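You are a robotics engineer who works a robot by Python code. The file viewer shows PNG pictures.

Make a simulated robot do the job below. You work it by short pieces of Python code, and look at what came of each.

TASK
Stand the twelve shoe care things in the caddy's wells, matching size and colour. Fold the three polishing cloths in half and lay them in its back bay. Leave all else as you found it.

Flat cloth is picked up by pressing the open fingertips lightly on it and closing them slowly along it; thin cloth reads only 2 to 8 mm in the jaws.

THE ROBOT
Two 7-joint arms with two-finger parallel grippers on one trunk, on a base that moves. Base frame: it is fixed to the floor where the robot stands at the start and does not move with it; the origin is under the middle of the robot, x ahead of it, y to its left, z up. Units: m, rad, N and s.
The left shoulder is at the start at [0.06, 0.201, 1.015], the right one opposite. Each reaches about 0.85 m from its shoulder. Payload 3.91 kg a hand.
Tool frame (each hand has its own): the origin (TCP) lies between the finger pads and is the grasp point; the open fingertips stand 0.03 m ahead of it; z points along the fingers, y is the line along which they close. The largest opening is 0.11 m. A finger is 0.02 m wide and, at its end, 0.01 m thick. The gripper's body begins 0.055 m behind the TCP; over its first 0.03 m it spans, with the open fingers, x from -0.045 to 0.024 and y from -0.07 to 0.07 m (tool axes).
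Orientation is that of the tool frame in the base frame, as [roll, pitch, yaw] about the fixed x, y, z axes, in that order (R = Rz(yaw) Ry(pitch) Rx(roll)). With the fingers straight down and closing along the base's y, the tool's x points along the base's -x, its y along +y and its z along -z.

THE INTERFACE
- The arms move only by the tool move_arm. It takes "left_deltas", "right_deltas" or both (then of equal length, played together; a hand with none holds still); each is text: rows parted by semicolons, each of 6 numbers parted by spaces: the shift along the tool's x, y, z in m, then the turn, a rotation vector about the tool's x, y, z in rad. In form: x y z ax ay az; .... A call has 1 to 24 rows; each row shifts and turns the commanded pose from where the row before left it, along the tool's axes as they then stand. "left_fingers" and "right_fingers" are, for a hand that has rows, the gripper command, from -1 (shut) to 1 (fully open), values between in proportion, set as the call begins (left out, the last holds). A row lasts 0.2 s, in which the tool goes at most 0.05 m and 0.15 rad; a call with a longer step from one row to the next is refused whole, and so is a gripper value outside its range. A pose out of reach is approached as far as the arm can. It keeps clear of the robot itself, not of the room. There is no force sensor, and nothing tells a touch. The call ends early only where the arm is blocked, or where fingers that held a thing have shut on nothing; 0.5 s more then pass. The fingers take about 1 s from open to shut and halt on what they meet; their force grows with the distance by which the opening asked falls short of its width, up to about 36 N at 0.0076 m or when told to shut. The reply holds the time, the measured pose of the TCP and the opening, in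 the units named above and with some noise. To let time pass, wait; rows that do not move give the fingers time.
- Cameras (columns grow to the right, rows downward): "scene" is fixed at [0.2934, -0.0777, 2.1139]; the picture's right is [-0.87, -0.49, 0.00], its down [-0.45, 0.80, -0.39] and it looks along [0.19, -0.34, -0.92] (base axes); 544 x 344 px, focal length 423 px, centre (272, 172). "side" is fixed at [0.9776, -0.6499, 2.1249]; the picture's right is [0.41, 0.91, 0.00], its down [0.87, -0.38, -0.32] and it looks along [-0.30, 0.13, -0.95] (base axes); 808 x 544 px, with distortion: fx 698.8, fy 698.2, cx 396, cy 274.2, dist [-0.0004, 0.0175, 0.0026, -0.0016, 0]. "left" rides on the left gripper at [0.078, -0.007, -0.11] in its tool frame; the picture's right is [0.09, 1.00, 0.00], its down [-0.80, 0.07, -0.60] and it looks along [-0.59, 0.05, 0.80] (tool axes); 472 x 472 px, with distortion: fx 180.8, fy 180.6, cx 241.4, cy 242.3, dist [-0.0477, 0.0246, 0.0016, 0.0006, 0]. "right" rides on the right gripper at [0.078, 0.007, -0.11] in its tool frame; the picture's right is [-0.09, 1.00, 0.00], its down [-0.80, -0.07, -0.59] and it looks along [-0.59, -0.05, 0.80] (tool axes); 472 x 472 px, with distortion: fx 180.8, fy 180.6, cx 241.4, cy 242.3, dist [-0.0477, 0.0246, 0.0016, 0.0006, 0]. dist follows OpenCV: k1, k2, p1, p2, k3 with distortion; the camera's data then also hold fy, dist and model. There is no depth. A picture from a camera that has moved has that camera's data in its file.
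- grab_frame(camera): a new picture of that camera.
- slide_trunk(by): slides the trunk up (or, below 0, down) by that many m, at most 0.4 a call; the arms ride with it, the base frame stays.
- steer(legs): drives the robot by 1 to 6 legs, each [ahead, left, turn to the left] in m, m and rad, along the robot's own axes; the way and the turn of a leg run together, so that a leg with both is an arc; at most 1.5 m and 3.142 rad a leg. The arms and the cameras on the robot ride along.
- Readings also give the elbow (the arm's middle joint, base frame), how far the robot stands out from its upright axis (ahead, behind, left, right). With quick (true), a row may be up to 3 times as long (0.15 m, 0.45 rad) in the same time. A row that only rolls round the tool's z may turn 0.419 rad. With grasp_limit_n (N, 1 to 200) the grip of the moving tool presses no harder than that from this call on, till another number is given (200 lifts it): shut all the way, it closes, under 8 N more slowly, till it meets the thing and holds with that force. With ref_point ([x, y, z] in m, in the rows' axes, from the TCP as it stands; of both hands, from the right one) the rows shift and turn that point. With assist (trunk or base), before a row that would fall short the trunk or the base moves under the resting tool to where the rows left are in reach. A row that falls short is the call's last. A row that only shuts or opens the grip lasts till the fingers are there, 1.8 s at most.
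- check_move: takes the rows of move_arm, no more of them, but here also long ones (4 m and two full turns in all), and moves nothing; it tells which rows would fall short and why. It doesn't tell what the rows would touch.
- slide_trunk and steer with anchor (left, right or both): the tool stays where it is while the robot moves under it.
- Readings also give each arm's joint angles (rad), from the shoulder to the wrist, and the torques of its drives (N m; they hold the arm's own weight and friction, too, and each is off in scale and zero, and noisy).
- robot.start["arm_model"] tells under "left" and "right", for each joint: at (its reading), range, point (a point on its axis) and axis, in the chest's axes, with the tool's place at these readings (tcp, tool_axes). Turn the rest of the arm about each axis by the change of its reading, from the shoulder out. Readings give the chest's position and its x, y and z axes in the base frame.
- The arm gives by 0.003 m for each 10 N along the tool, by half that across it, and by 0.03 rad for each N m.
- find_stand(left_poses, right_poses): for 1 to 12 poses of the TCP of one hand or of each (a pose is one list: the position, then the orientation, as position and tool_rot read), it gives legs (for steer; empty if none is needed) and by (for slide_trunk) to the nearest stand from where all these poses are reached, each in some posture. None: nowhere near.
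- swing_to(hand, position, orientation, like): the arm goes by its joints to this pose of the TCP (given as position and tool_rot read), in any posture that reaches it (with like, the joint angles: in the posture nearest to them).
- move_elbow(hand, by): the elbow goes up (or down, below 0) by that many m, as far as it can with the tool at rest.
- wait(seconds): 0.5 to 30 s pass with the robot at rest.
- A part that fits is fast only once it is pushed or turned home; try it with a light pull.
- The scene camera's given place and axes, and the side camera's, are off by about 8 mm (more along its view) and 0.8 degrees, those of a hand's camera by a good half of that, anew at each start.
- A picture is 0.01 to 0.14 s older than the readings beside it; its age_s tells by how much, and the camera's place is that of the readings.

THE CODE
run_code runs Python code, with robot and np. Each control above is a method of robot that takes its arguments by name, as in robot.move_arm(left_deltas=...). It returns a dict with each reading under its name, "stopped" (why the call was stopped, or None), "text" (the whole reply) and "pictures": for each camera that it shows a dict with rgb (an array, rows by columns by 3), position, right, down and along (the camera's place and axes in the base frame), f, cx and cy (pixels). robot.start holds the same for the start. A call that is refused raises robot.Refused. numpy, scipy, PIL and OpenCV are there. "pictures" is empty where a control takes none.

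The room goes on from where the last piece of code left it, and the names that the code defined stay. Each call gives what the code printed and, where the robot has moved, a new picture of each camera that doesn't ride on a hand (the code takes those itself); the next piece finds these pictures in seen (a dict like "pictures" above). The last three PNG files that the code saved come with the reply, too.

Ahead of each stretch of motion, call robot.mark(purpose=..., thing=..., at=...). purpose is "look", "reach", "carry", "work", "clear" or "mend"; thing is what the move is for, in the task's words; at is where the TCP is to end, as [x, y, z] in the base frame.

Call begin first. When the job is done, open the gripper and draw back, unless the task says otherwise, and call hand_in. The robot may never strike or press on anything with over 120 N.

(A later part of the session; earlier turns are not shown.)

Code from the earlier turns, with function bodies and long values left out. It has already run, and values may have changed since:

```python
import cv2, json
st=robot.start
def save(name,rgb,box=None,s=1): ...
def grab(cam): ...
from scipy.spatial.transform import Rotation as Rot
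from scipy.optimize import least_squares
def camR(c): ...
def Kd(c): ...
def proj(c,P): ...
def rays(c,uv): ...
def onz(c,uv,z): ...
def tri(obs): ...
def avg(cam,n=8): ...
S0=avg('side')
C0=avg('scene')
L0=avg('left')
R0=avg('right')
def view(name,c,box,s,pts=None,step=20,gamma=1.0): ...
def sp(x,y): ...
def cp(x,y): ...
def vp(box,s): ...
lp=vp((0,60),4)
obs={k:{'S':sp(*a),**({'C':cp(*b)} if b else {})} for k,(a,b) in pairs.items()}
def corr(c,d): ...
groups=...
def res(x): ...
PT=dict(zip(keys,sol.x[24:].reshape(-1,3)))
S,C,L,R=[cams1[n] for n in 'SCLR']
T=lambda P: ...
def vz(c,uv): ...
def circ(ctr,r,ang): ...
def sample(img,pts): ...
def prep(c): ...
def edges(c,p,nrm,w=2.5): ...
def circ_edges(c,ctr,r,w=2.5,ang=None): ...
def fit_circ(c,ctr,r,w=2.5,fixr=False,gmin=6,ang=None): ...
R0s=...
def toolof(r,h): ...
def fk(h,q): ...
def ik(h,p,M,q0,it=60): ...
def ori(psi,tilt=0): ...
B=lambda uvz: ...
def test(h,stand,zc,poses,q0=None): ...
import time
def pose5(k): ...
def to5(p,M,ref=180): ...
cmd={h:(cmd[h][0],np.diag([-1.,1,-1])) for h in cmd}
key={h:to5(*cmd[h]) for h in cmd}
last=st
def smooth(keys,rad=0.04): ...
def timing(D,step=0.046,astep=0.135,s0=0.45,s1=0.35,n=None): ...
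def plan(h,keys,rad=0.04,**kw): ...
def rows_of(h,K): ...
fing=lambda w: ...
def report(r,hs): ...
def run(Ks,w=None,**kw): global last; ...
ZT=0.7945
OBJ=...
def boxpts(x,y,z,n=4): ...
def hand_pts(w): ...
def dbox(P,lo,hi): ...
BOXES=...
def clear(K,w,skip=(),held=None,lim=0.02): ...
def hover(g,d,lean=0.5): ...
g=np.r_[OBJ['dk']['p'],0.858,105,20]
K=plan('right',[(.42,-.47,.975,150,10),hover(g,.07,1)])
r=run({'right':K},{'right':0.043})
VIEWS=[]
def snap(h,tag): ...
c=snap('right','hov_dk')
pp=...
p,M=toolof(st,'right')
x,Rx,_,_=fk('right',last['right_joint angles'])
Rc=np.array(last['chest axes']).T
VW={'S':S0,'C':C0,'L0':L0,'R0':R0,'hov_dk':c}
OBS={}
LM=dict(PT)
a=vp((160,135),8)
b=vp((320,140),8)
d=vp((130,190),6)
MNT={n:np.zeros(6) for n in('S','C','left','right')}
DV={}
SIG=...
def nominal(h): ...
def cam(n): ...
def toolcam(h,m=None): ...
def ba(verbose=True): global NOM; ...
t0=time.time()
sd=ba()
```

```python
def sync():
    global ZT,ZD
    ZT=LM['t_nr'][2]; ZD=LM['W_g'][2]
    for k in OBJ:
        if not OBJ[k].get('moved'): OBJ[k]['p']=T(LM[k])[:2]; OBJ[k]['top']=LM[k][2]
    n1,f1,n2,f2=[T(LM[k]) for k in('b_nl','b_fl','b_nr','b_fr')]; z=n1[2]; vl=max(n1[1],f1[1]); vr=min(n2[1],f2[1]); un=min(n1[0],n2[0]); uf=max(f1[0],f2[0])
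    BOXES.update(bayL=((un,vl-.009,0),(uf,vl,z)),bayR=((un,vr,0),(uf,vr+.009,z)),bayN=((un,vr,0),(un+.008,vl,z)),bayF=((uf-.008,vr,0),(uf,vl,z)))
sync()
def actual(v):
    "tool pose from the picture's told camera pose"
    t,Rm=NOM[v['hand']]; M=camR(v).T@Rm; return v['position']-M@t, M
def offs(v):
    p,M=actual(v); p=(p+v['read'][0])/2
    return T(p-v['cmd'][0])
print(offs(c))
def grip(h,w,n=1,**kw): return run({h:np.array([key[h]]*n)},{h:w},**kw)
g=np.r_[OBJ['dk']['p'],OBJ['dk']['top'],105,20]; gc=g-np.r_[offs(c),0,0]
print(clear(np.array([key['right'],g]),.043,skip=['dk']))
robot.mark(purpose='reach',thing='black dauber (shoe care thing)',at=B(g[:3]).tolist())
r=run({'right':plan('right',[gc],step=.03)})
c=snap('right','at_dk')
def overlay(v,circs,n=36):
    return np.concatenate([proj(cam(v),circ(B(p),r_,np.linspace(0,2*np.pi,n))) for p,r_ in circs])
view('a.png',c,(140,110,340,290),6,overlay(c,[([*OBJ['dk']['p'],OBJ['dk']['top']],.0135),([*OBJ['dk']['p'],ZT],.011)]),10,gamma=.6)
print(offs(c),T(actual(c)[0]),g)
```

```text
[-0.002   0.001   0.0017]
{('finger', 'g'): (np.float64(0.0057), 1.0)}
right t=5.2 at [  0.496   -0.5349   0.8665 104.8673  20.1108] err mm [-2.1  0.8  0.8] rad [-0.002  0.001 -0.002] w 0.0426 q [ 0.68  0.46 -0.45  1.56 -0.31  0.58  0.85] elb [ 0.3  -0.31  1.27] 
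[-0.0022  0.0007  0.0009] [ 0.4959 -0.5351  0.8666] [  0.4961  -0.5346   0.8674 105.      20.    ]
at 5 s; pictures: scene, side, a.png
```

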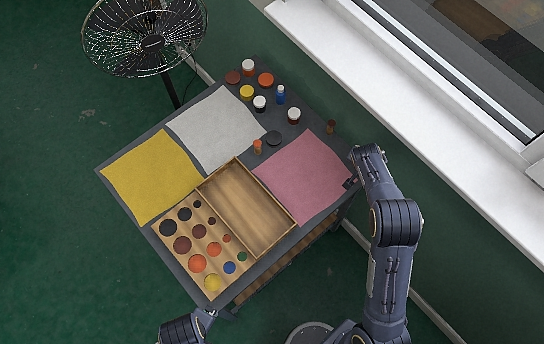

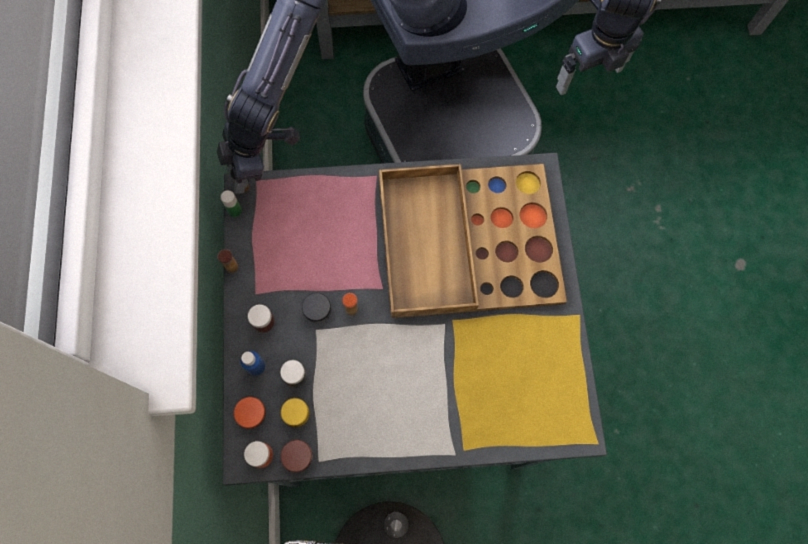

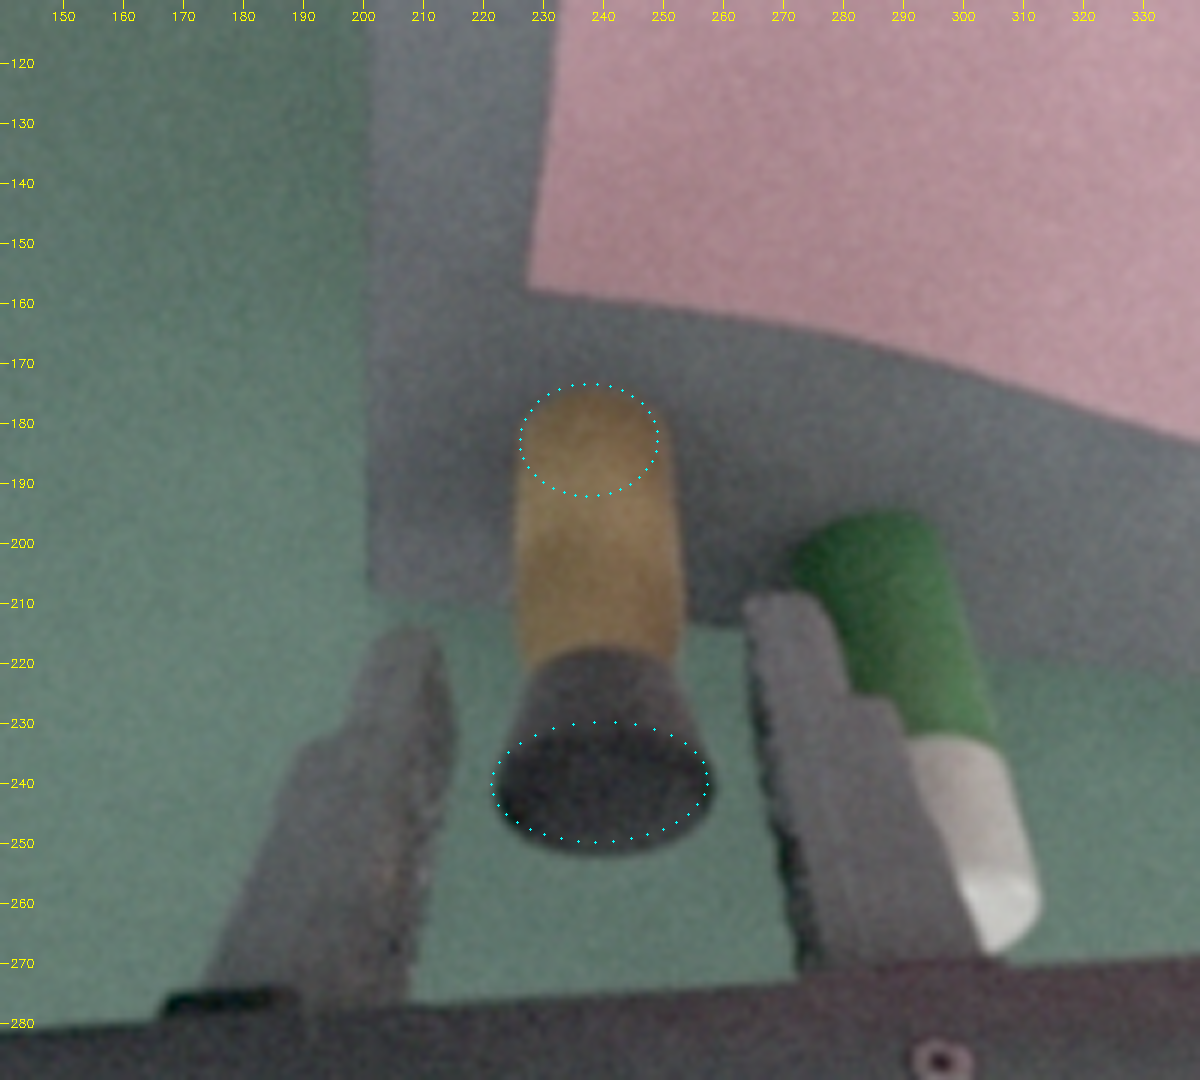

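```python
r=grip('right',0.0,grasp_limit_n=10)
c2=snap('right','held_dk')
view('a.png',c2,(140,110,340,290),6,overlay(c2,[([*OBJ['dk']['p'],OBJ['dk']['top']],.0135),([*OBJ['dk']['p'],ZT],.011)]),10,gamma=.6)
```

```text
right t=6.9 at [  0.4967  -0.5349   0.8667 104.8848  19.8816] err mm [-1.5  0.8  1. ] rad [ 0.     0.007 -0.002] w 0.0273 q [ 0.68  0.46 -0.45  1.56 -0.31  0.59  0.85] elb [ 0.3  -0.31  1.27]
at 7 s; pictures: scene, side, a.png
```

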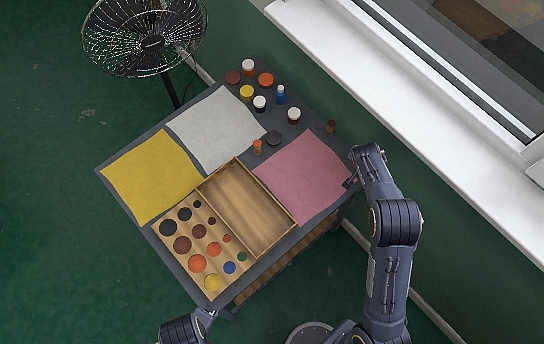

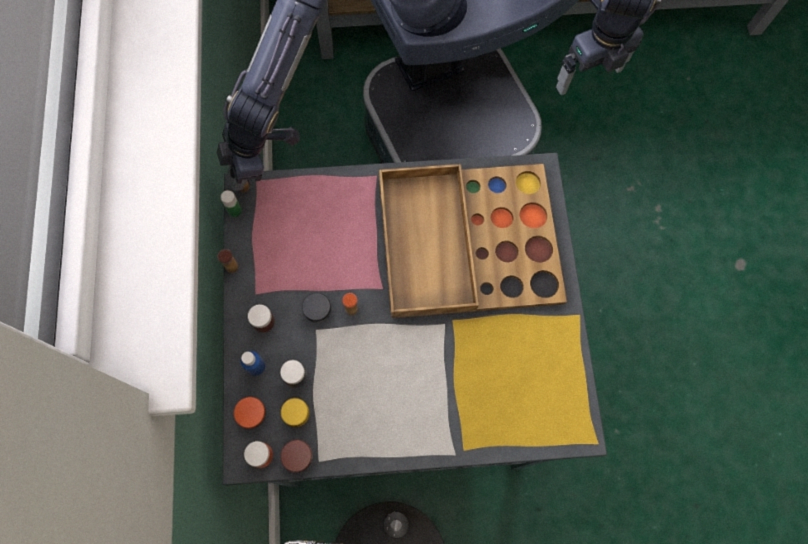

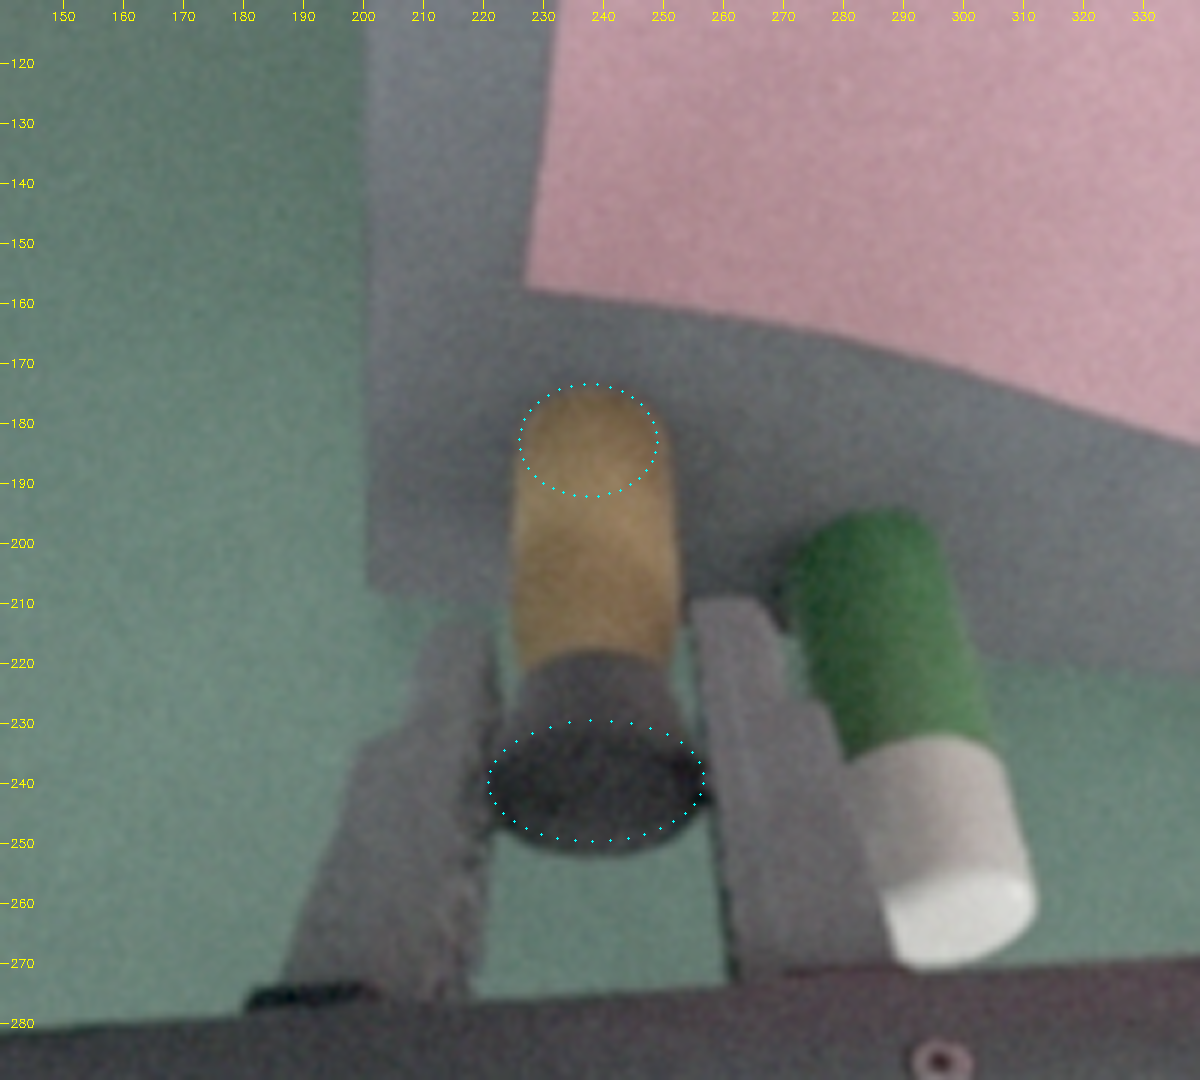

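```python
def held_pts(k,dz,tilt):
    "points of a held cylinder whose bottom is dz under the TCP, in tool axes"
    a=np.linspace(0,2*np.pi,16,endpoint=False); o=OBJ[k]; P=np.concatenate([np.c_[o['r']*np.cos(a),o['r']*np.sin(a),0*a+z] for z in np.linspace(-dz,-dz+o['top']-ZT,4)]); return P@ori(0,tilt)
dz=actual(c2)[0][2]-ZT; print(dz)
wl=T(LM['W_k1']); k0=key['right'].copy(); off=np.r_[offs(c2),0,0]
hv=np.r_[wl[:2],ZD+.012+dz,135,20]
K=plan('right',[k0+[-.002,.012,.05,0,0],[.55,-.40,.945,112,20],np.r_[wl[:2]+[-.01,-.005],.945,135,20]-off,hv-off],rad=.04)
print(len(K),clear(np.r_[[k0],K]+off,.027,['dk'],held_pts('dk',dz,20)))
print(robot.check_move(right_deltas=rows_of('right',K))['text'])
robot.mark(purpose='carry',thing='black dauber to the small black well',at=B(hv[:3]-[0,0,.02]).tolist())
r=run({'right':K})
c3=snap('right','hov_Wk1')
WR={k:v for k,v in dict(W_y=.0262,W_bl=.019,W_g=.015,W_o3=.0285,W_b3=.0285,W_k3=.0285,W_o2=.0231,W_b2=.0231,W_k2=.0231,W_o1=.0131,W_b1=.0131,W_k1=.0131).items()}
view('a.png',c3,(0,0,472,300),3,overlay(c3,[(T(LM[k]),r_) for k,r_ in WR.items()]),20,gamma=.8)
view('b.png',c3,(180,130,300,270),8,None,10,gamma=.7)
```

```text
0.06563037464255239
15 {('finger', 'g'): (np.float64(0.0124), 0.0), ('held', 'bayL'): (np.float64(0.0102), 14.3)}
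every row is in reach
right t=10.4 at [  0.7583  -0.0561   0.8958 134.992   19.9962] err mm [-1.6  1.6  0.9] rad [ 0.002 -0.002 -0.   ] w 0.0273 q [-0.04  1.08 -0.22  0.74 -0.5   1.18  1.23] elb [ 0.42 -0.11  1.17] 
Traceback (most recent call last):
  File "code18", line 15, in <module>
    view('a.png',c3,(0,0,472,300),3,overlay(c3,[(T(LM[k]),r_) for k,r_ in WR.items()]),20,gamma=.8)
    ~~~~^^^^^^^^^^^^^^^^^^^^^^^^^^^^^^^^^^^^^^^^^^^^^^^^^^^^^^^^^^^^^^^^^^^^^^^^^^^^^^^^^^^^^^^^^^^
  File "code3", line 46, in view
    for p in pts: cv2.circle(im,(int(round((p[0]-box[0]+.5)*s-.5)),int(round((p[1]-box[1]+.5)*s-.5))),1,(0,255,255),-1)
                  ~~~~~~~~~~^^^^^^^^^^^^^^^^^^^^^^^^^^^^^^^^^^^^^^^^^^^^^^^^^^^^^^^^^^^^^^^^^^^^^^^^^^^^^^^^^^^^^^^^^^^
cv2.error: OpenCV(4.12.0) :-1: error: (-5:Bad argument) in function 'circle'
> Overload resolution failed:
>  - Can't parse 'center'. Sequence item with index 1 has a wrong type
>  - Can't parse 'center'. Sequence item with index 1 has a wrong type
at 10 s; pictures: scene, side
```

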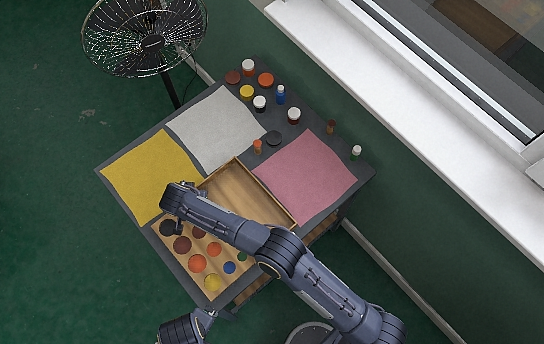

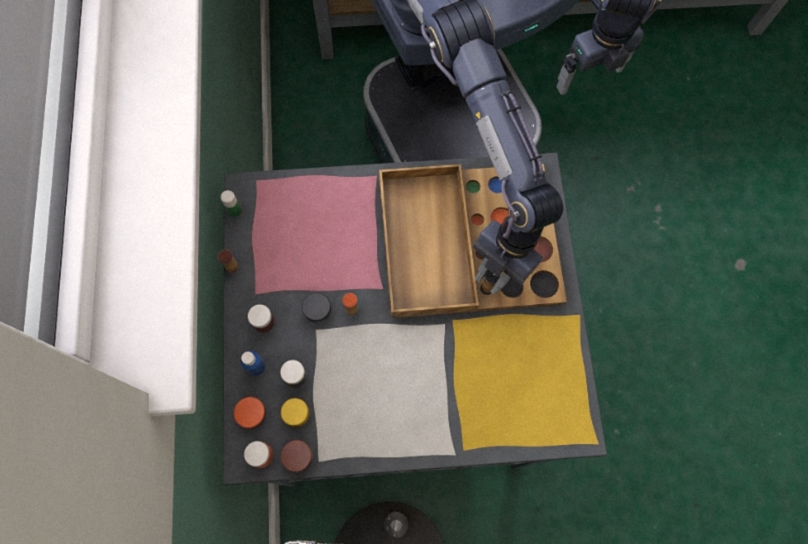

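```python
_view=view
def view(name,c,box,s,pts=None,step=20,gamma=1.0):
    if pts is not None: pts=np.array(pts); pts=pts[np.all(np.abs(pts)<2000,axis=1)]
    _view(name,c,box,s,pts,step,gamma)
view('a.png',c3,(0,0,472,300),3,overlay(c3,[(T(LM[k]),r_) for k,r_ in WR.items()]),20,gamma=.8)
view('b.png',c3,(180,130,300,270),8,None,10,gamma=.7)
```

```text
at 10 s; pictures: a.png, b.png
```

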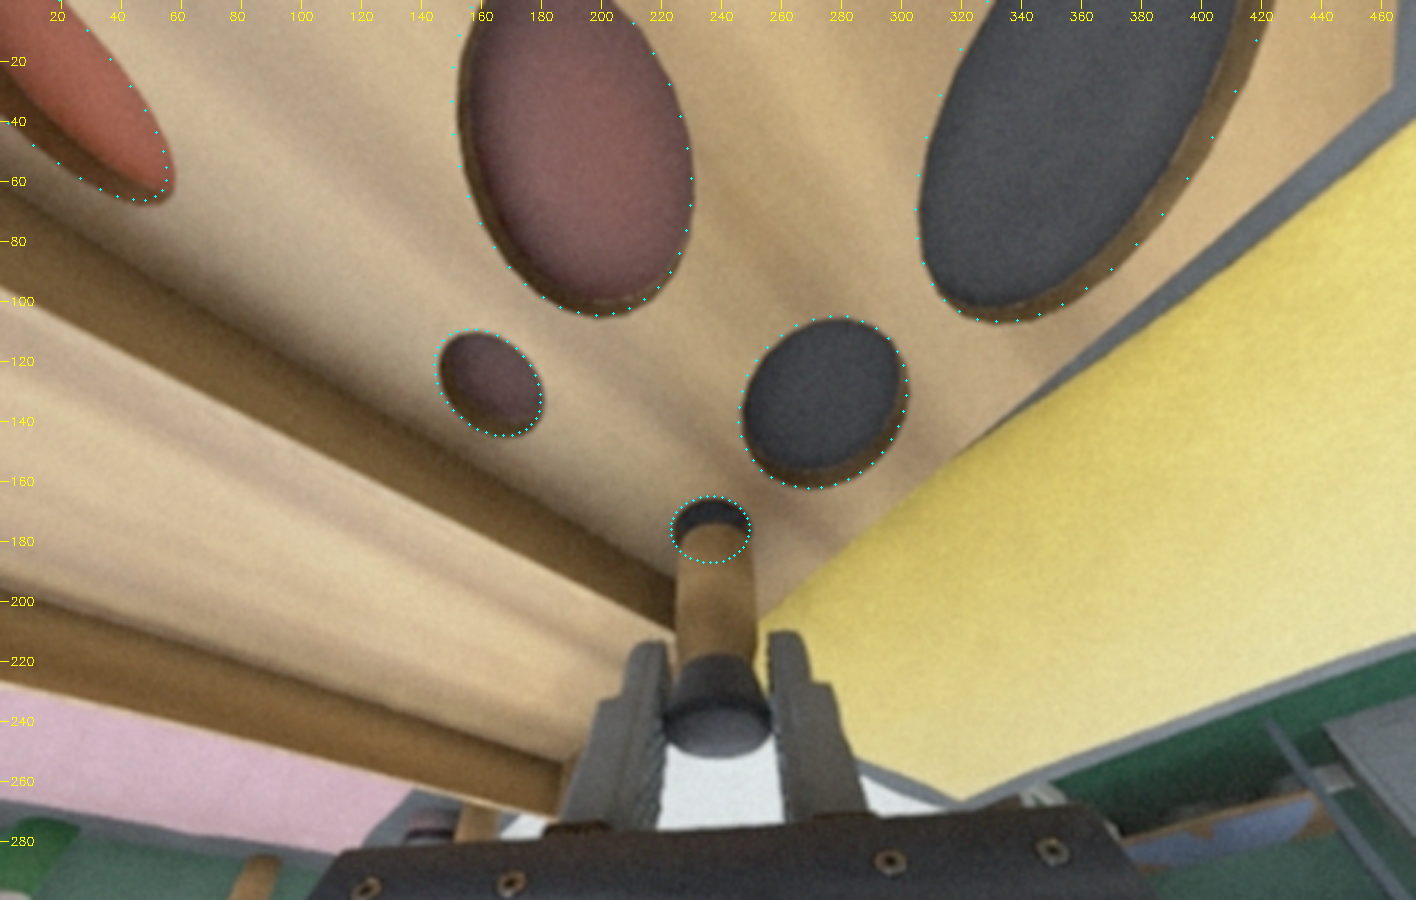

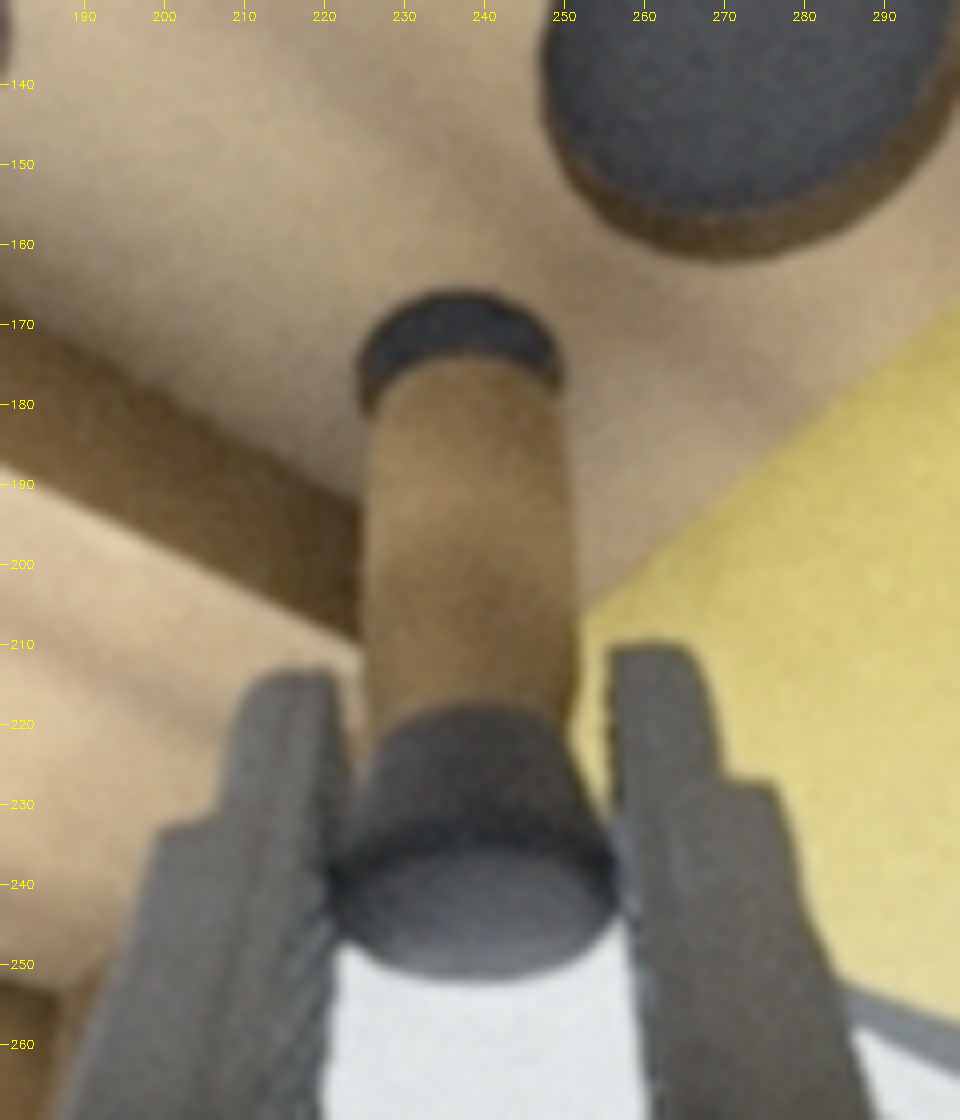

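```python
def infov(v,P,m=3):
    X=(np.atleast_2d(P)-v['position'])@camR(v).T; uv=proj(v,P)
    return (X[:,2]>0.02)&(np.hypot(X[:,0],X[:,1])<2.3*X[:,2])&(uv[:,0]>m)&(uv[:,0]<472-m)&(uv[:,1]>m)&(uv[:,1]<472-m)
def occl(v,P,k_held=None):
    "true where the hand (or the held thing, or standing things) hides P"
    cc=cam(v); uv=proj(cc,P); h=v['hand']; tc=toolcam(h); o=v['w']/2; m=np.zeros((472,472),np.uint8)
    for s_ in(1,-1):
        q=proj(tc,np.r_[boxpts((-.012,.012),(s_*(o-.001),s_*(o+.013)),(0,.032),2),boxpts((-.013,.013),(s_*(o-.001),s_*(o+.019)),(-.055,.005),2)]); cv2.fillConvexPoly(m,cv2.convexHull(q.astype(np.int32)),1)
    m[262:,90:410]=1; m[310:,:]=1
    a=np.linspace(0,6.28,20)
    for k,ob in OBJ.items():
        Q=np.r_[circ(B([*ob['p'],ob.get('bot',ZT)]),ob['r']+.002,a),circ(B([*ob['p'],ob['top']+.002]),ob['r']+.002,a)]
        if k in (k_held or ()): continue
        ok=infov(cc,Q,-300)
        if ok.sum()>3: cv2.fillConvexPoly(m,cv2.convexHull(proj(cc,Q[ok]).astype(np.int32)),1)
    i=np.clip(np.nan_to_num(uv),0,471).astype(int); return m[i[:,1],i[:,0]]>0
def add_wells(v,show=None):
    cc=cam(v); cc['_sp']=prep(v); a=np.linspace(0,2*np.pi,120,endpoint=False); pts=[]
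    for k,r_ in WR.items():
        if k in FULL: continue
        P=circ(LM[k],r_,a); ok=infov(cc,P,5)&~occl(v,P)
        if ok.mean()<0.4 or np.linalg.norm(LM[k]-cc['position'])>0.4: continue
        c1,r1,e,m=fit_circ(cc,LM[k],r_,2.2,fixr=ok.mean()<0.9,ang=a[ok]); pts+=list(e)
        if len(e)>0.6*ok.sum() and infov(cc,c1,-40)[0]:
            OBS[(v['tag'],k)]=(proj(cc,c1)[0],0.25 if ok.mean()>.9 else 0.6); print(k,'seen %.2f'%ok.mean(),'d mm',np.round(T(c1-LM[k])[:2]*1000,1),'D %.1f'%(2000*r1),'%.2f'%m)
    VW[v['tag']]=v; return pts
FULL=set()
def set_held(k,v,dz):
    p=T(actual(v)[0]); o=OBJ[k]; H=o.setdefault('H',o['top']-ZT); o.update(p=p[:2],bot=p[2]-dz,top=p[2]-dz+H,moved=True)
set_held('dk',c3,dz)
pts=add_wells(c3)
b=vp((180,130),8); OBS[('hov_Wk1','_f-')]=(b(338,674),.6); OBS[('hov_Wk1','_f+')]=(b(606,645),.6)
OBS[('hov_Wk1','y3')]=(np.array([960,800])/3-.33,.6); OBS[('hov_Wk1','c_fl')]=(np.array([1393,90])/3-.33,1.)
a=vp((140,110),6); VW['at_dk']=c; OBS[('at_dk','p4')]=(a(528,289),.5); OBS[('at_dk','t_nr')]=(a(366,592),.8); OBS[('at_dk','dk')]=(a(605,793),.5)
OBS[('hov_dk','g')]=(OBS[('hov_dk','g')][0],4.)
sd=ba(); sync(); print(ZT,ZD,sd['t_nr'])
cc=cam(c3); cc['_sp']=prep(c3)
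for k in('W_k2','W_b1','W_b2'):
    dirn=LM[k]-cc['position']; a0=np.arctan2(dirn[1],dirn[0]); ang=a0+np.linspace(-.5,.5,15); ds=np.arange(.003,.014,.0002); sc=[]
    for d_ in ds:
        s_=sample(cc['_sp'],proj(cc,circ(LM[k]-[0,0,d_],WR[k],ang))).mean(0); sc.append(s_[2]/s_[0])
    g_=np.gradient(sc); print(k,'depth',ds[np.argmax(np.abs(g_))])
view('a.png',c3,(0,0,472,300),3,pts,20,gamma=.8)
```

```text
W_k3 seen 0.67 d mm [1.1 0.1] D 57.0 0.12
W_b2 seen 0.79 d mm [0.9 0.1] D 46.2 0.07
W_k2 seen 1.00 d mm [0.9 0.2] D 46.1 0.10
W_o1 seen 0.49 d mm [1.1 0. ] D 26.2 0.06
W_b1 seen 1.00 d mm [1. 0.] D 26.2 0.06
W_k1 seen 0.44 d mm [ 0.9 -0.1] D 26.2 0.09
cost 37.22492344585906 361 tip [0.0092 0.0011 0.0297]
S [ 0.0003  0.0038 -0.0091  0.0115 -0.0097 -0.007 ] sd [0.0036 0.0035 0.002  0.0024 0.0025 0.0016]
C [ 0.0075  0.0042  0.0057  0.0265  0.0012 -0.0045] sd [0.0036 0.004  0.002  0.0029 0.0026 0.0016]
left [-0.0032 -0.0006 -0.0014  0.003   0.0009  0.0014] sd [0.0007 0.0011 0.0014 0.0037 0.0029 0.0027]
right [ 0.0018 -0.002  -0.0016  0.0065 -0.001  -0.0031] sd [0.0004 0.001  0.0011 0.0029 0.0017 0.002 ]
L0 [-0.0001  0.0001 -0.      0.0002  0.      0.0001] {'t_nl': 0.3, 'c_nl': 0.6, 'b_nl': 0.3, 'b_fl': 0.4, 'b_fr': 0.1, 'W_bl': 0.1, 'W_g': 0.1, 'W_o2': 0.1, 'W_o1': 0.1, 'W_b1': 0.1}
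R0 [-0.0001  0.0002 -0.0002  0.0006  0.     -0.0002] {'t_nl': 0.5, 't_nr': 0.5, 'p4': 0.4, 'c_nl': 0.8, 'W_y': 0.6, 'dk': 0.6, 'g': 0.3}
hov_dk [ 0.0001 -0.0003  0.0001 -0.0006 -0.      0.0002] {'p4': 0.0, 'p3': 0.4, 't_nr': 1.0, 'dk': 0.5, 'db': 0.1, 'g': 2.7}
hov_Wk1 [-0.0001  0.     -0.0001  0.0001  0.0002  0.0001] {'W_k3': 0.1, 'W_b2': 0.1, 'W_k2': 0.1, 'W_o1': 0.1, 'W_b1': 0.0, 'W_k1': 0.2, 'y3': 0.3, 'c_fl': 0.6}
at_dk [-0.0001 -0.0001  0.0001 -0.      0.0001  0.    ] {'p4': 0.0, 't_nr': 0.6, 'dk': 0.3}
0.8005195284164452 0.8179035470987633 [0.0007 0.001  0.0017]
W_k2 depth 0.012000000000000004
W_b1 depth 0.008600000000000003
W_b2 depth 0.013600000000000004
at 10 s; pictures: a.png
```

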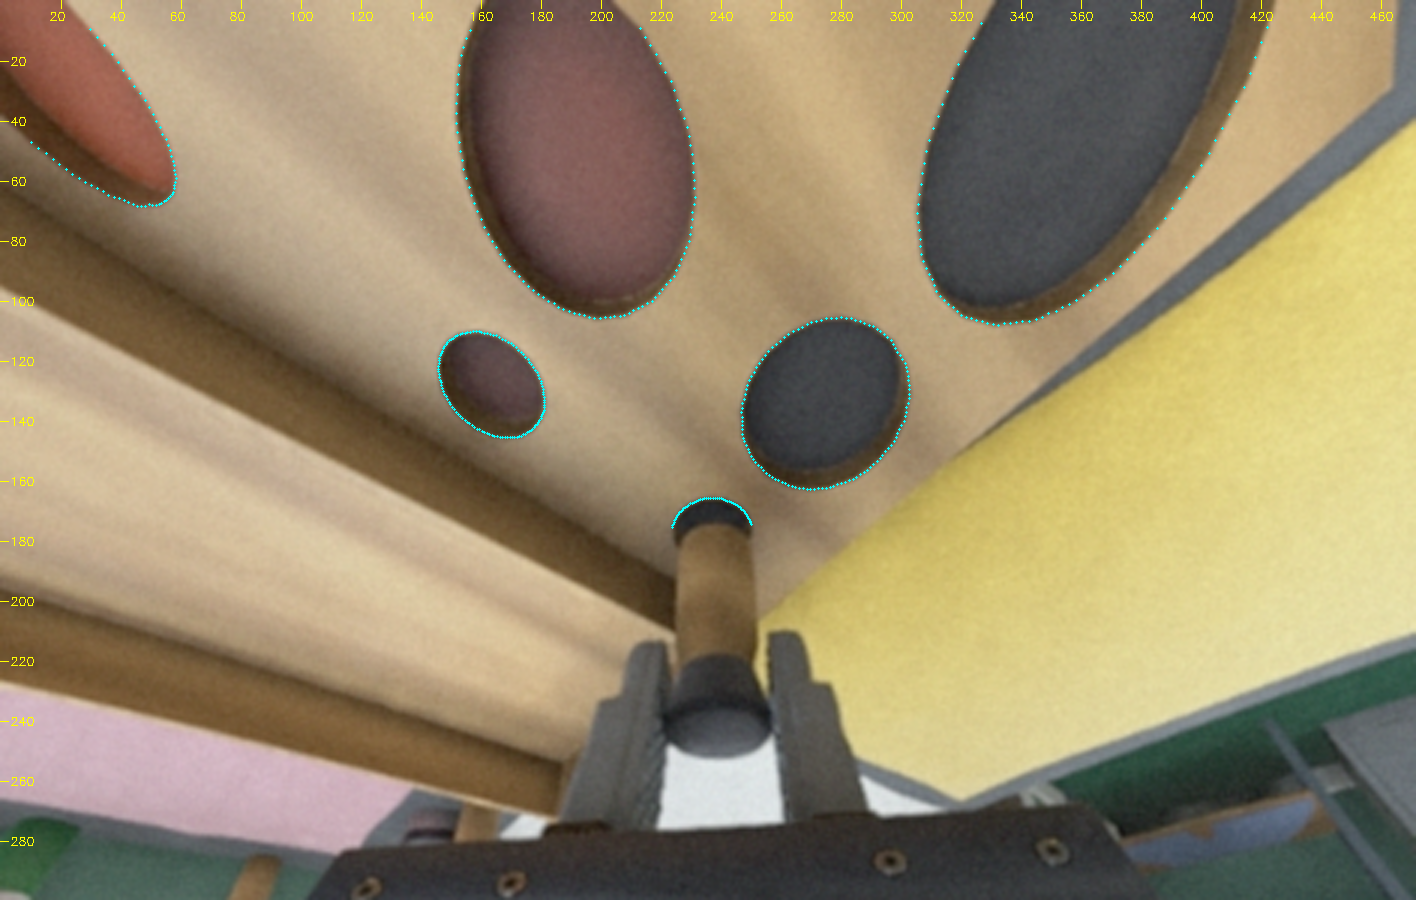

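```python
DEPTH=0.012
def tool_in(v):
    "tool pose as the fitted camera of this view has it"
    cc=cam(v); tc=toolcam(v['hand']); M=camR(cc).T@camR(tc); return cc['position']-M@tc['position'],M
def foot(v,guess,r_,span=1.15,w=2.5,fixr=True):
    cc=cam(v); cc['_sp']=prep(v); d=cc['position']-guess; a0=np.arctan2(d[1],d[0])
    return fit_circ(cc,guess,r_,w,fixr=fixr,gmin=3,ang=a0+np.linspace(-span,span,50))
dz=tool_in(c2)[0][2]-ZT
for v in(c2,c3):
    p,M=tool_in(v); f_,r_,e,m=foot(v,p-[0,0,dz],.011); f2,r2,_,_=foot(v,p-[0,0,dz],.011,1.4,fixr=False); print(T(p),T(f_-p),len(e),m,'free r',r2,T(f2-p))
print('well',T(LM['W_k1']),'foot',T(f_))
dl=T(LM['W_k1']-f_)+[0,0,-DEPTH+.0005]; print(dl)
kk=key['right']+np.r_[dl,0,0]
print(clear(kk+np.r_[offs(c3),0,0],.036,['dk']))
view('b.png',c3,(200,150,280,220),12,e,10,gamma=.7)
```

```text
[ 0.4964 -0.535   0.8668] [ 0.0004 -0.0002 -0.0662] 43 0.21297527506292446 free r 0.011856077031283626 [ 0.0006 -0.0013 -0.0662]
[ 0.7581 -0.0562  0.8958] [ 0.0004  0.0003 -0.0662] 49 0.1933852219164158 free r 0.011694024269010386 [ 0.0011 -0.0002 -0.0662]
well [ 0.7591 -0.057   0.818 ] foot [ 0.7586 -0.0558  0.8295]
[ 0.0005 -0.0012 -0.023 ]
{('finger', 'bayL'): (np.float64(0.0012), 0.0)}
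at 10 s; pictures: b.png
```

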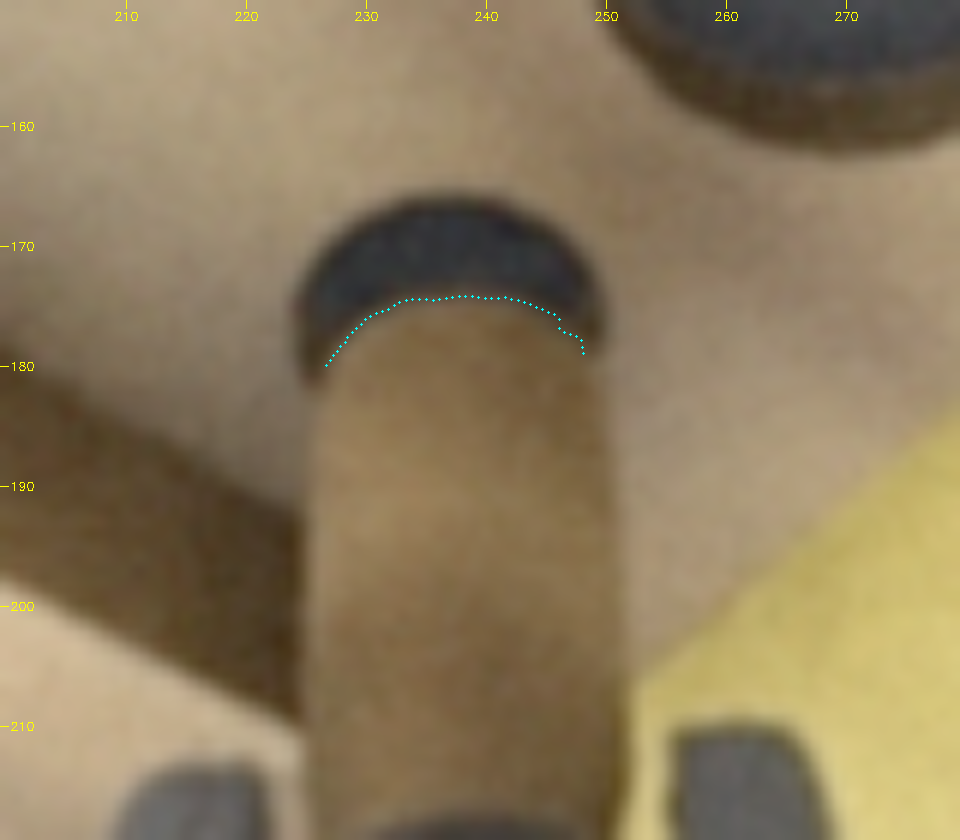

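```python
def lower(h,dl,first=0.25,**kw):
    k0=key[h].copy(); a=k0+np.r_[dl[0],dl[1],dl[2]*first,0,0]; b=k0+np.r_[dl,0,0]
    n=max(2,int(np.ceil(abs(dl[2])*(1-first)/.007))); return run({h:np.linspace(a,b,n+1)},**kw)
r=lower('right',[.0003,-.001,-.0222])
c4=snap('right','in_Wk1')
view('b.png',c4,(180,130,300,270),8,None,10,gamma=.7)
```

```text
right t=11.4 at [  0.7588  -0.0578   0.8746 135.0312  19.9962] err mm [-1.4  0.9  1.9] rad [ 0.004 -0.004  0.001] w 0.0273 q [-0.03  1.1  -0.22  0.76 -0.5   1.13  1.24] elb [ 0.42 -0.1   1.16]
at 11 s; pictures: scene, side, b.png
```

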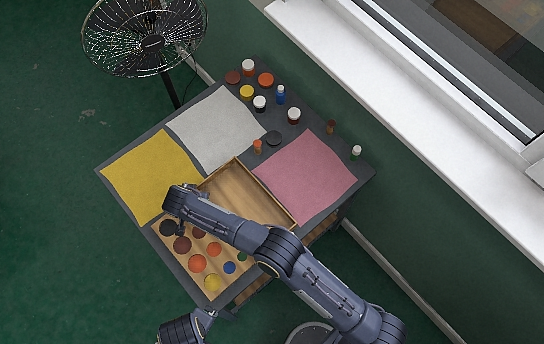

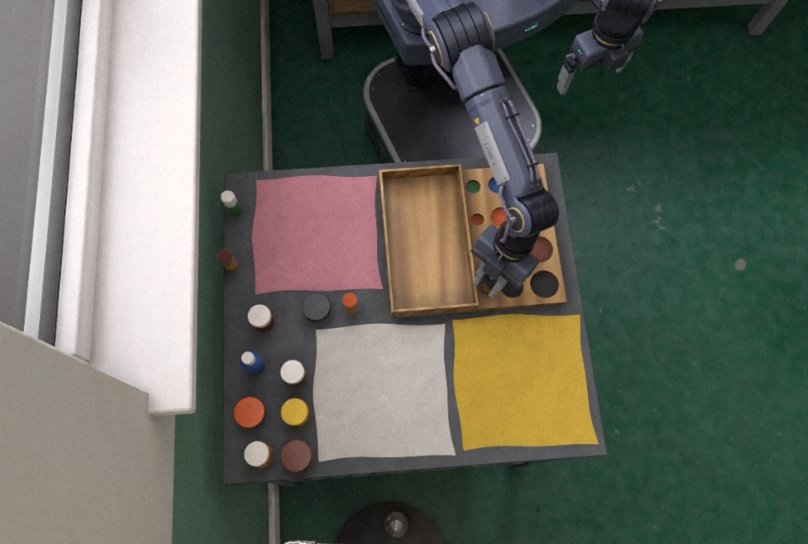

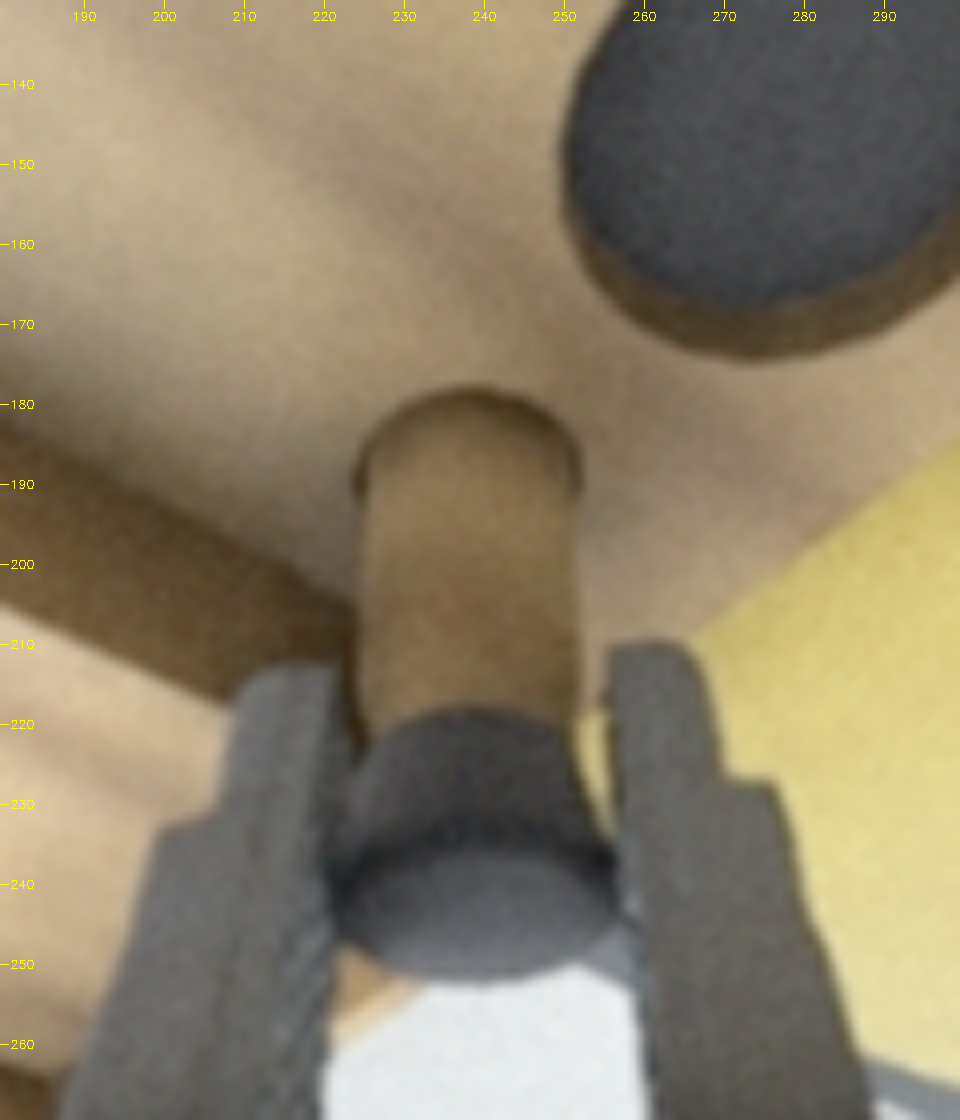

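```python
def seat(k,wk):
    o=OBJ[k]; o.update(p=T(LM[wk])[:2],bot=ZD-DEPTH,top=ZD-DEPTH+o['H'],moved=True); FULL.add(wk)
seat('dk','W_k1')
off=np.r_[-.0018,.001,.0012,0,0]
robot.mark(purpose='clear',thing='black dauber',at=B(key['right'][:3]+[0,0,.05]).tolist())
r=grip('right',.037)
g=np.r_[OBJ['g']['p'],OBJ['g']['top']-.004,100,20]; k0=key['right'].copy()
K=plan('right',[k0+[-.003,.003,.07,0,0],[.57,-.46,.95,104,20],hover(g,.06,1)-off],rad=.03)
print(len(K),clear(np.r_[[k0],K]+off,.04,['dk']),clear(K[1:]+off,.044))
robot.mark(purpose='reach',thing='green tube (shoe care thing)',at=B(g[:3]).tolist())
r=run({'right':K},{'right':.042})
c=snap('right','hov_g'); print(offs(c))
def ov_obj(v,k,rb=None):
    o=OBJ[k]; return overlay(v,[([*o['p'],o['top']],o['r']),([*o['p'],o.get('bot',ZT)],rb or o['r'])])
view('a.png',c,(160,120,400,280),6,np.r_[ov_obj(c,'g'),ov_obj(c,'db',.011)],10,gamma=.6)
```

```text
right t=12.2 at [  0.759   -0.0569   0.8751 134.971   19.8816] err mm [-1.2  1.8  2.4] rad [ 0.001  0.002 -0.001] w 0.0372 q [-0.03  1.11 -0.22  0.74 -0.5   1.14  1.24] elb [ 0.42 -0.1   1.16] 
14 {('finger', 'bayL'): (np.float64(0.0025), 0.0)} {}
right t=15.6 at [ 0.5464 -0.5307  0.9312 99.9004 20.1108] err mm [-1.5  1.   1.7] rad [-0.002  0.003 -0.002] w 0.0421 q [ 0.6   0.47 -0.44  1.32 -0.32  0.86  0.96] elb [ 0.31 -0.3   1.27] 
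[-0.0016  0.001   0.0017]
at 16 s; pictures: scene, side, a.png
```

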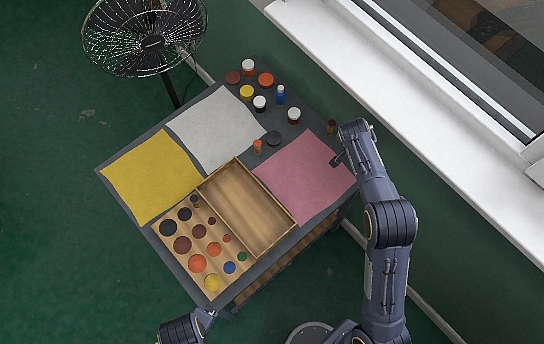

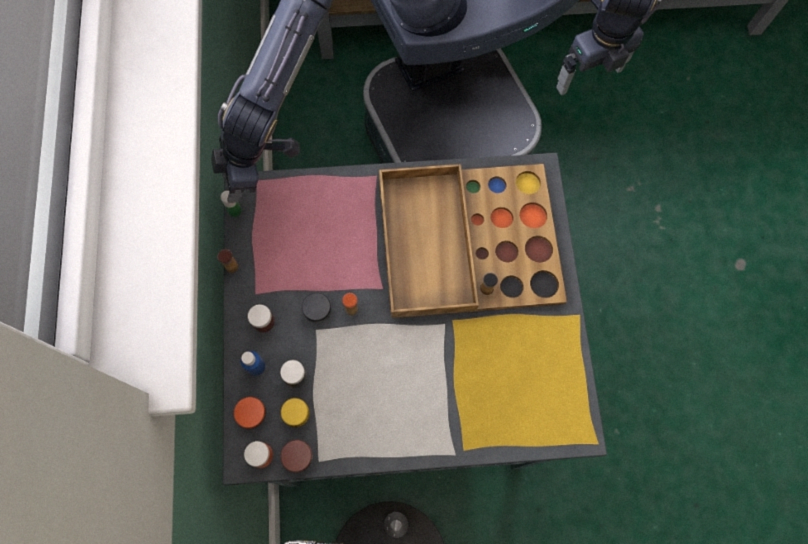

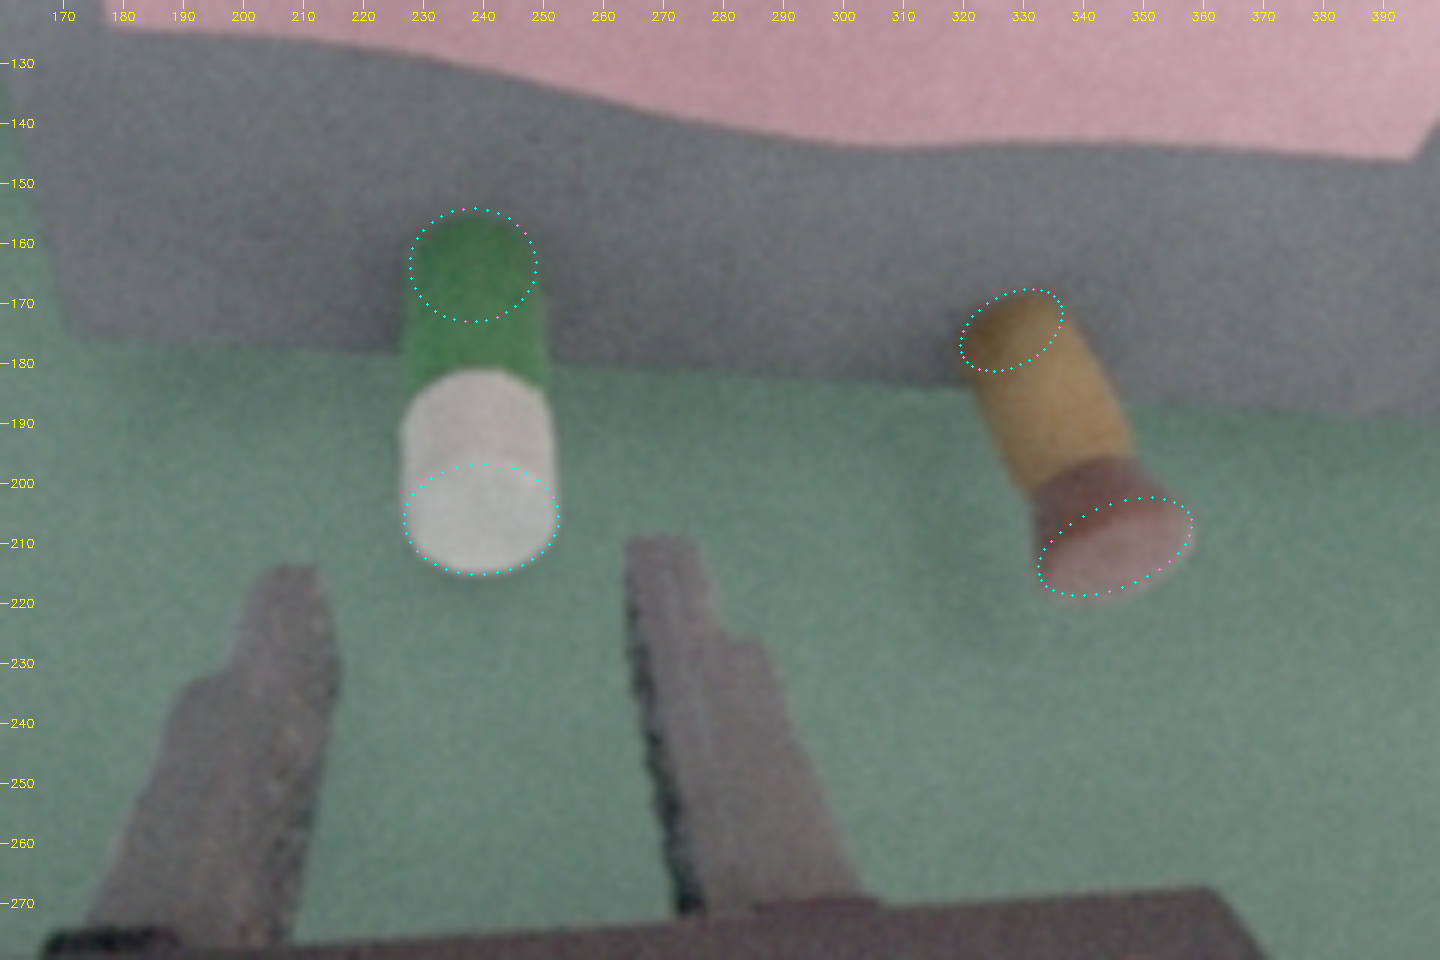

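```python
def take(k,g,v,wo,force=10):
    off=np.r_[offs(v)-[0,0,.0006],0,0]; print('down',clear(np.array([key['right']+off,g]),wo,[k]))
    run({'right':plan('right',[g-off],step=.03)})
    r=grip('right',0.0,grasp_limit_n=force)
    c2=snap('right','held_'+k); OBJ[k]['H']=OBJ[k]['top']-ZT; OBJ[k]['dz']=tool_in(c2)[0][2]-ZT; OBJ[k]['cheld']=c2
    assert abs(r['right_gripper_width']-2*OBJ[k]['r'])<.005, 'width'
    return c2
def carry(k,wk,via,psi,tilt,name,hz=.012,rad=.04,dry=False):
    dz=OBJ[k]['dz']; wl=T(LM[wk]); k0=key['right'].copy(); hv=np.r_[wl[:2],ZD+hz+dz,psi,tilt]
    K=plan('right',[np.array(x,float)-off for x in via]+[hv-off],rad=rad)
    cl=clear(np.r_[[k0],K]+off,2*OBJ[k]['r'],[k],held_pts(k,dz,tilt)); print(len(K),cl)
    t=robot.check_move(right_deltas=rows_of('right',K[:24]))['text']; print(t)
    if dry: return
    assert t.startswith('every row') and min([x[0] for x in cl.values()]+[1])>.0025
    robot.mark(purpose='carry',thing=name,at=B(hv[:3]-[0,0,hz+DEPTH]).tolist())
    run({'right':K}); v=snap('right','hov_'+wk); set_held(k,v,dz); return v
def measure(k,wk,v,rb,doba=True):
    pts=add_wells(v)
    if doba: ba(False); sync()
    c2=OBJ[k]['cheld']; dz=OBJ[k]['dz']=tool_in(c2)[0][2]-ZT
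    for vv in(c2,v):
        p,M=tool_in(vv); f_,r_,e,m=foot(vv,p-[0,0,dz],rb); print('tcp',T(p),'foot-tcp mm',np.round(1000*T(f_-p),1),len(e),round(m,2))
    dl=T(LM[wk]-f_)+[0,0,-DEPTH+.0003]; print('ZT',ZT,'ZD',ZD,'dl',dl,'view corr',DV.get(v['tag']))
    view('a.png',v,(0,0,472,300),3,pts,20,gamma=.8); view('b.png',v,(160,120,320,280),7,np.r_[e,overlay(v,[(T(LM[wk]),WR[wk])])],10,gamma=.7)
    return dl
off=np.r_[-.0016,.001,.0014,0,0]
c2=take('g',g,c,.042)
wl=T(LM['W_g'])
v=carry('g','W_g',[g+[-.002,.012,.05,0,0],[.545,-.40,.945,100,20],np.r_[wl[:2]+[0,-.005],.945,100,20]],100,20,'green tube to the green well')
dl=measure('g','W_g',v,.0128)
```

```text
down {}
right t=16.8 at [ 0.5495 -0.5523  0.8703 99.9004 20.1108] err mm [-1.9  0.8  0.7] rad [-0.002  0.003 -0.002] w 0.0421 q [ 0.7   0.6  -0.42  1.3  -0.28  0.74  0.93] elb [ 0.34 -0.32  1.24] 
right t=18.7 at [  0.5496  -0.5521   0.8712 100.0206  19.8816] err mm [-1.8  1.   1.6] rad [0.002 0.001 0.   ] w 0.027 q [ 0.72  0.59 -0.39  1.29 -0.3   0.76  0.94] elb [ 0.33 -0.32  1.24] 
14 {('wrist', 'sill'): (np.float64(0.0173), 0.7), ('held', 'bayL'): (np.float64(0.0084), 13.3)}
every row is in reach
right t=22.0 at [ 0.5366 -0.059   0.9008 99.8827 19.9962] err mm [-2.1  1.2  1.5] rad [-0.     0.001 -0.002] w 0.027 q [-0.34  0.66 -0.3   1.65 -0.57  1.07  2.18] elb [ 0.32 -0.13  1.29] 
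W_bl seen 1.00 d mm [-0.3 -0.2] D 38.3 0.08
W_g seen 0.53 d mm [-0.4 -0.2] D 30.0 0.08
W_o3 seen 0.41 d mm [-0.  -0.3] D 57.0 0.10
W_o2 seen 1.00 d mm [ 0.  -0.2] D 46.4 0.09
W_b2 seen 1.00 d mm [ 0.4 -0.2] D 46.3 0.08
W_o1 seen 1.00 d mm [-0.2 -0.3] D 26.3 0.09
W_b1 seen 1.00 d mm [ 0.4 -0.4] D 26.1 0.08
tcp [ 0.5494 -0.5523  0.8713] foot-tcp mm [ -0.   -1.5 -70.8] 35 0.23
tcp [ 0.5363 -0.0591  0.9008] foot-tcp mm [ -0.4   0.9 -70.8] 48 0.21
ZT 0.8004644599296192 ZD 0.8179403290426179 dl [ 0.0011 -0.001  -0.0237] view corr [ 0.     -0.0001  0.     -0.0001  0.0002  0.0001]
at 22 s; pictures: scene, side, a.png, b.png
```

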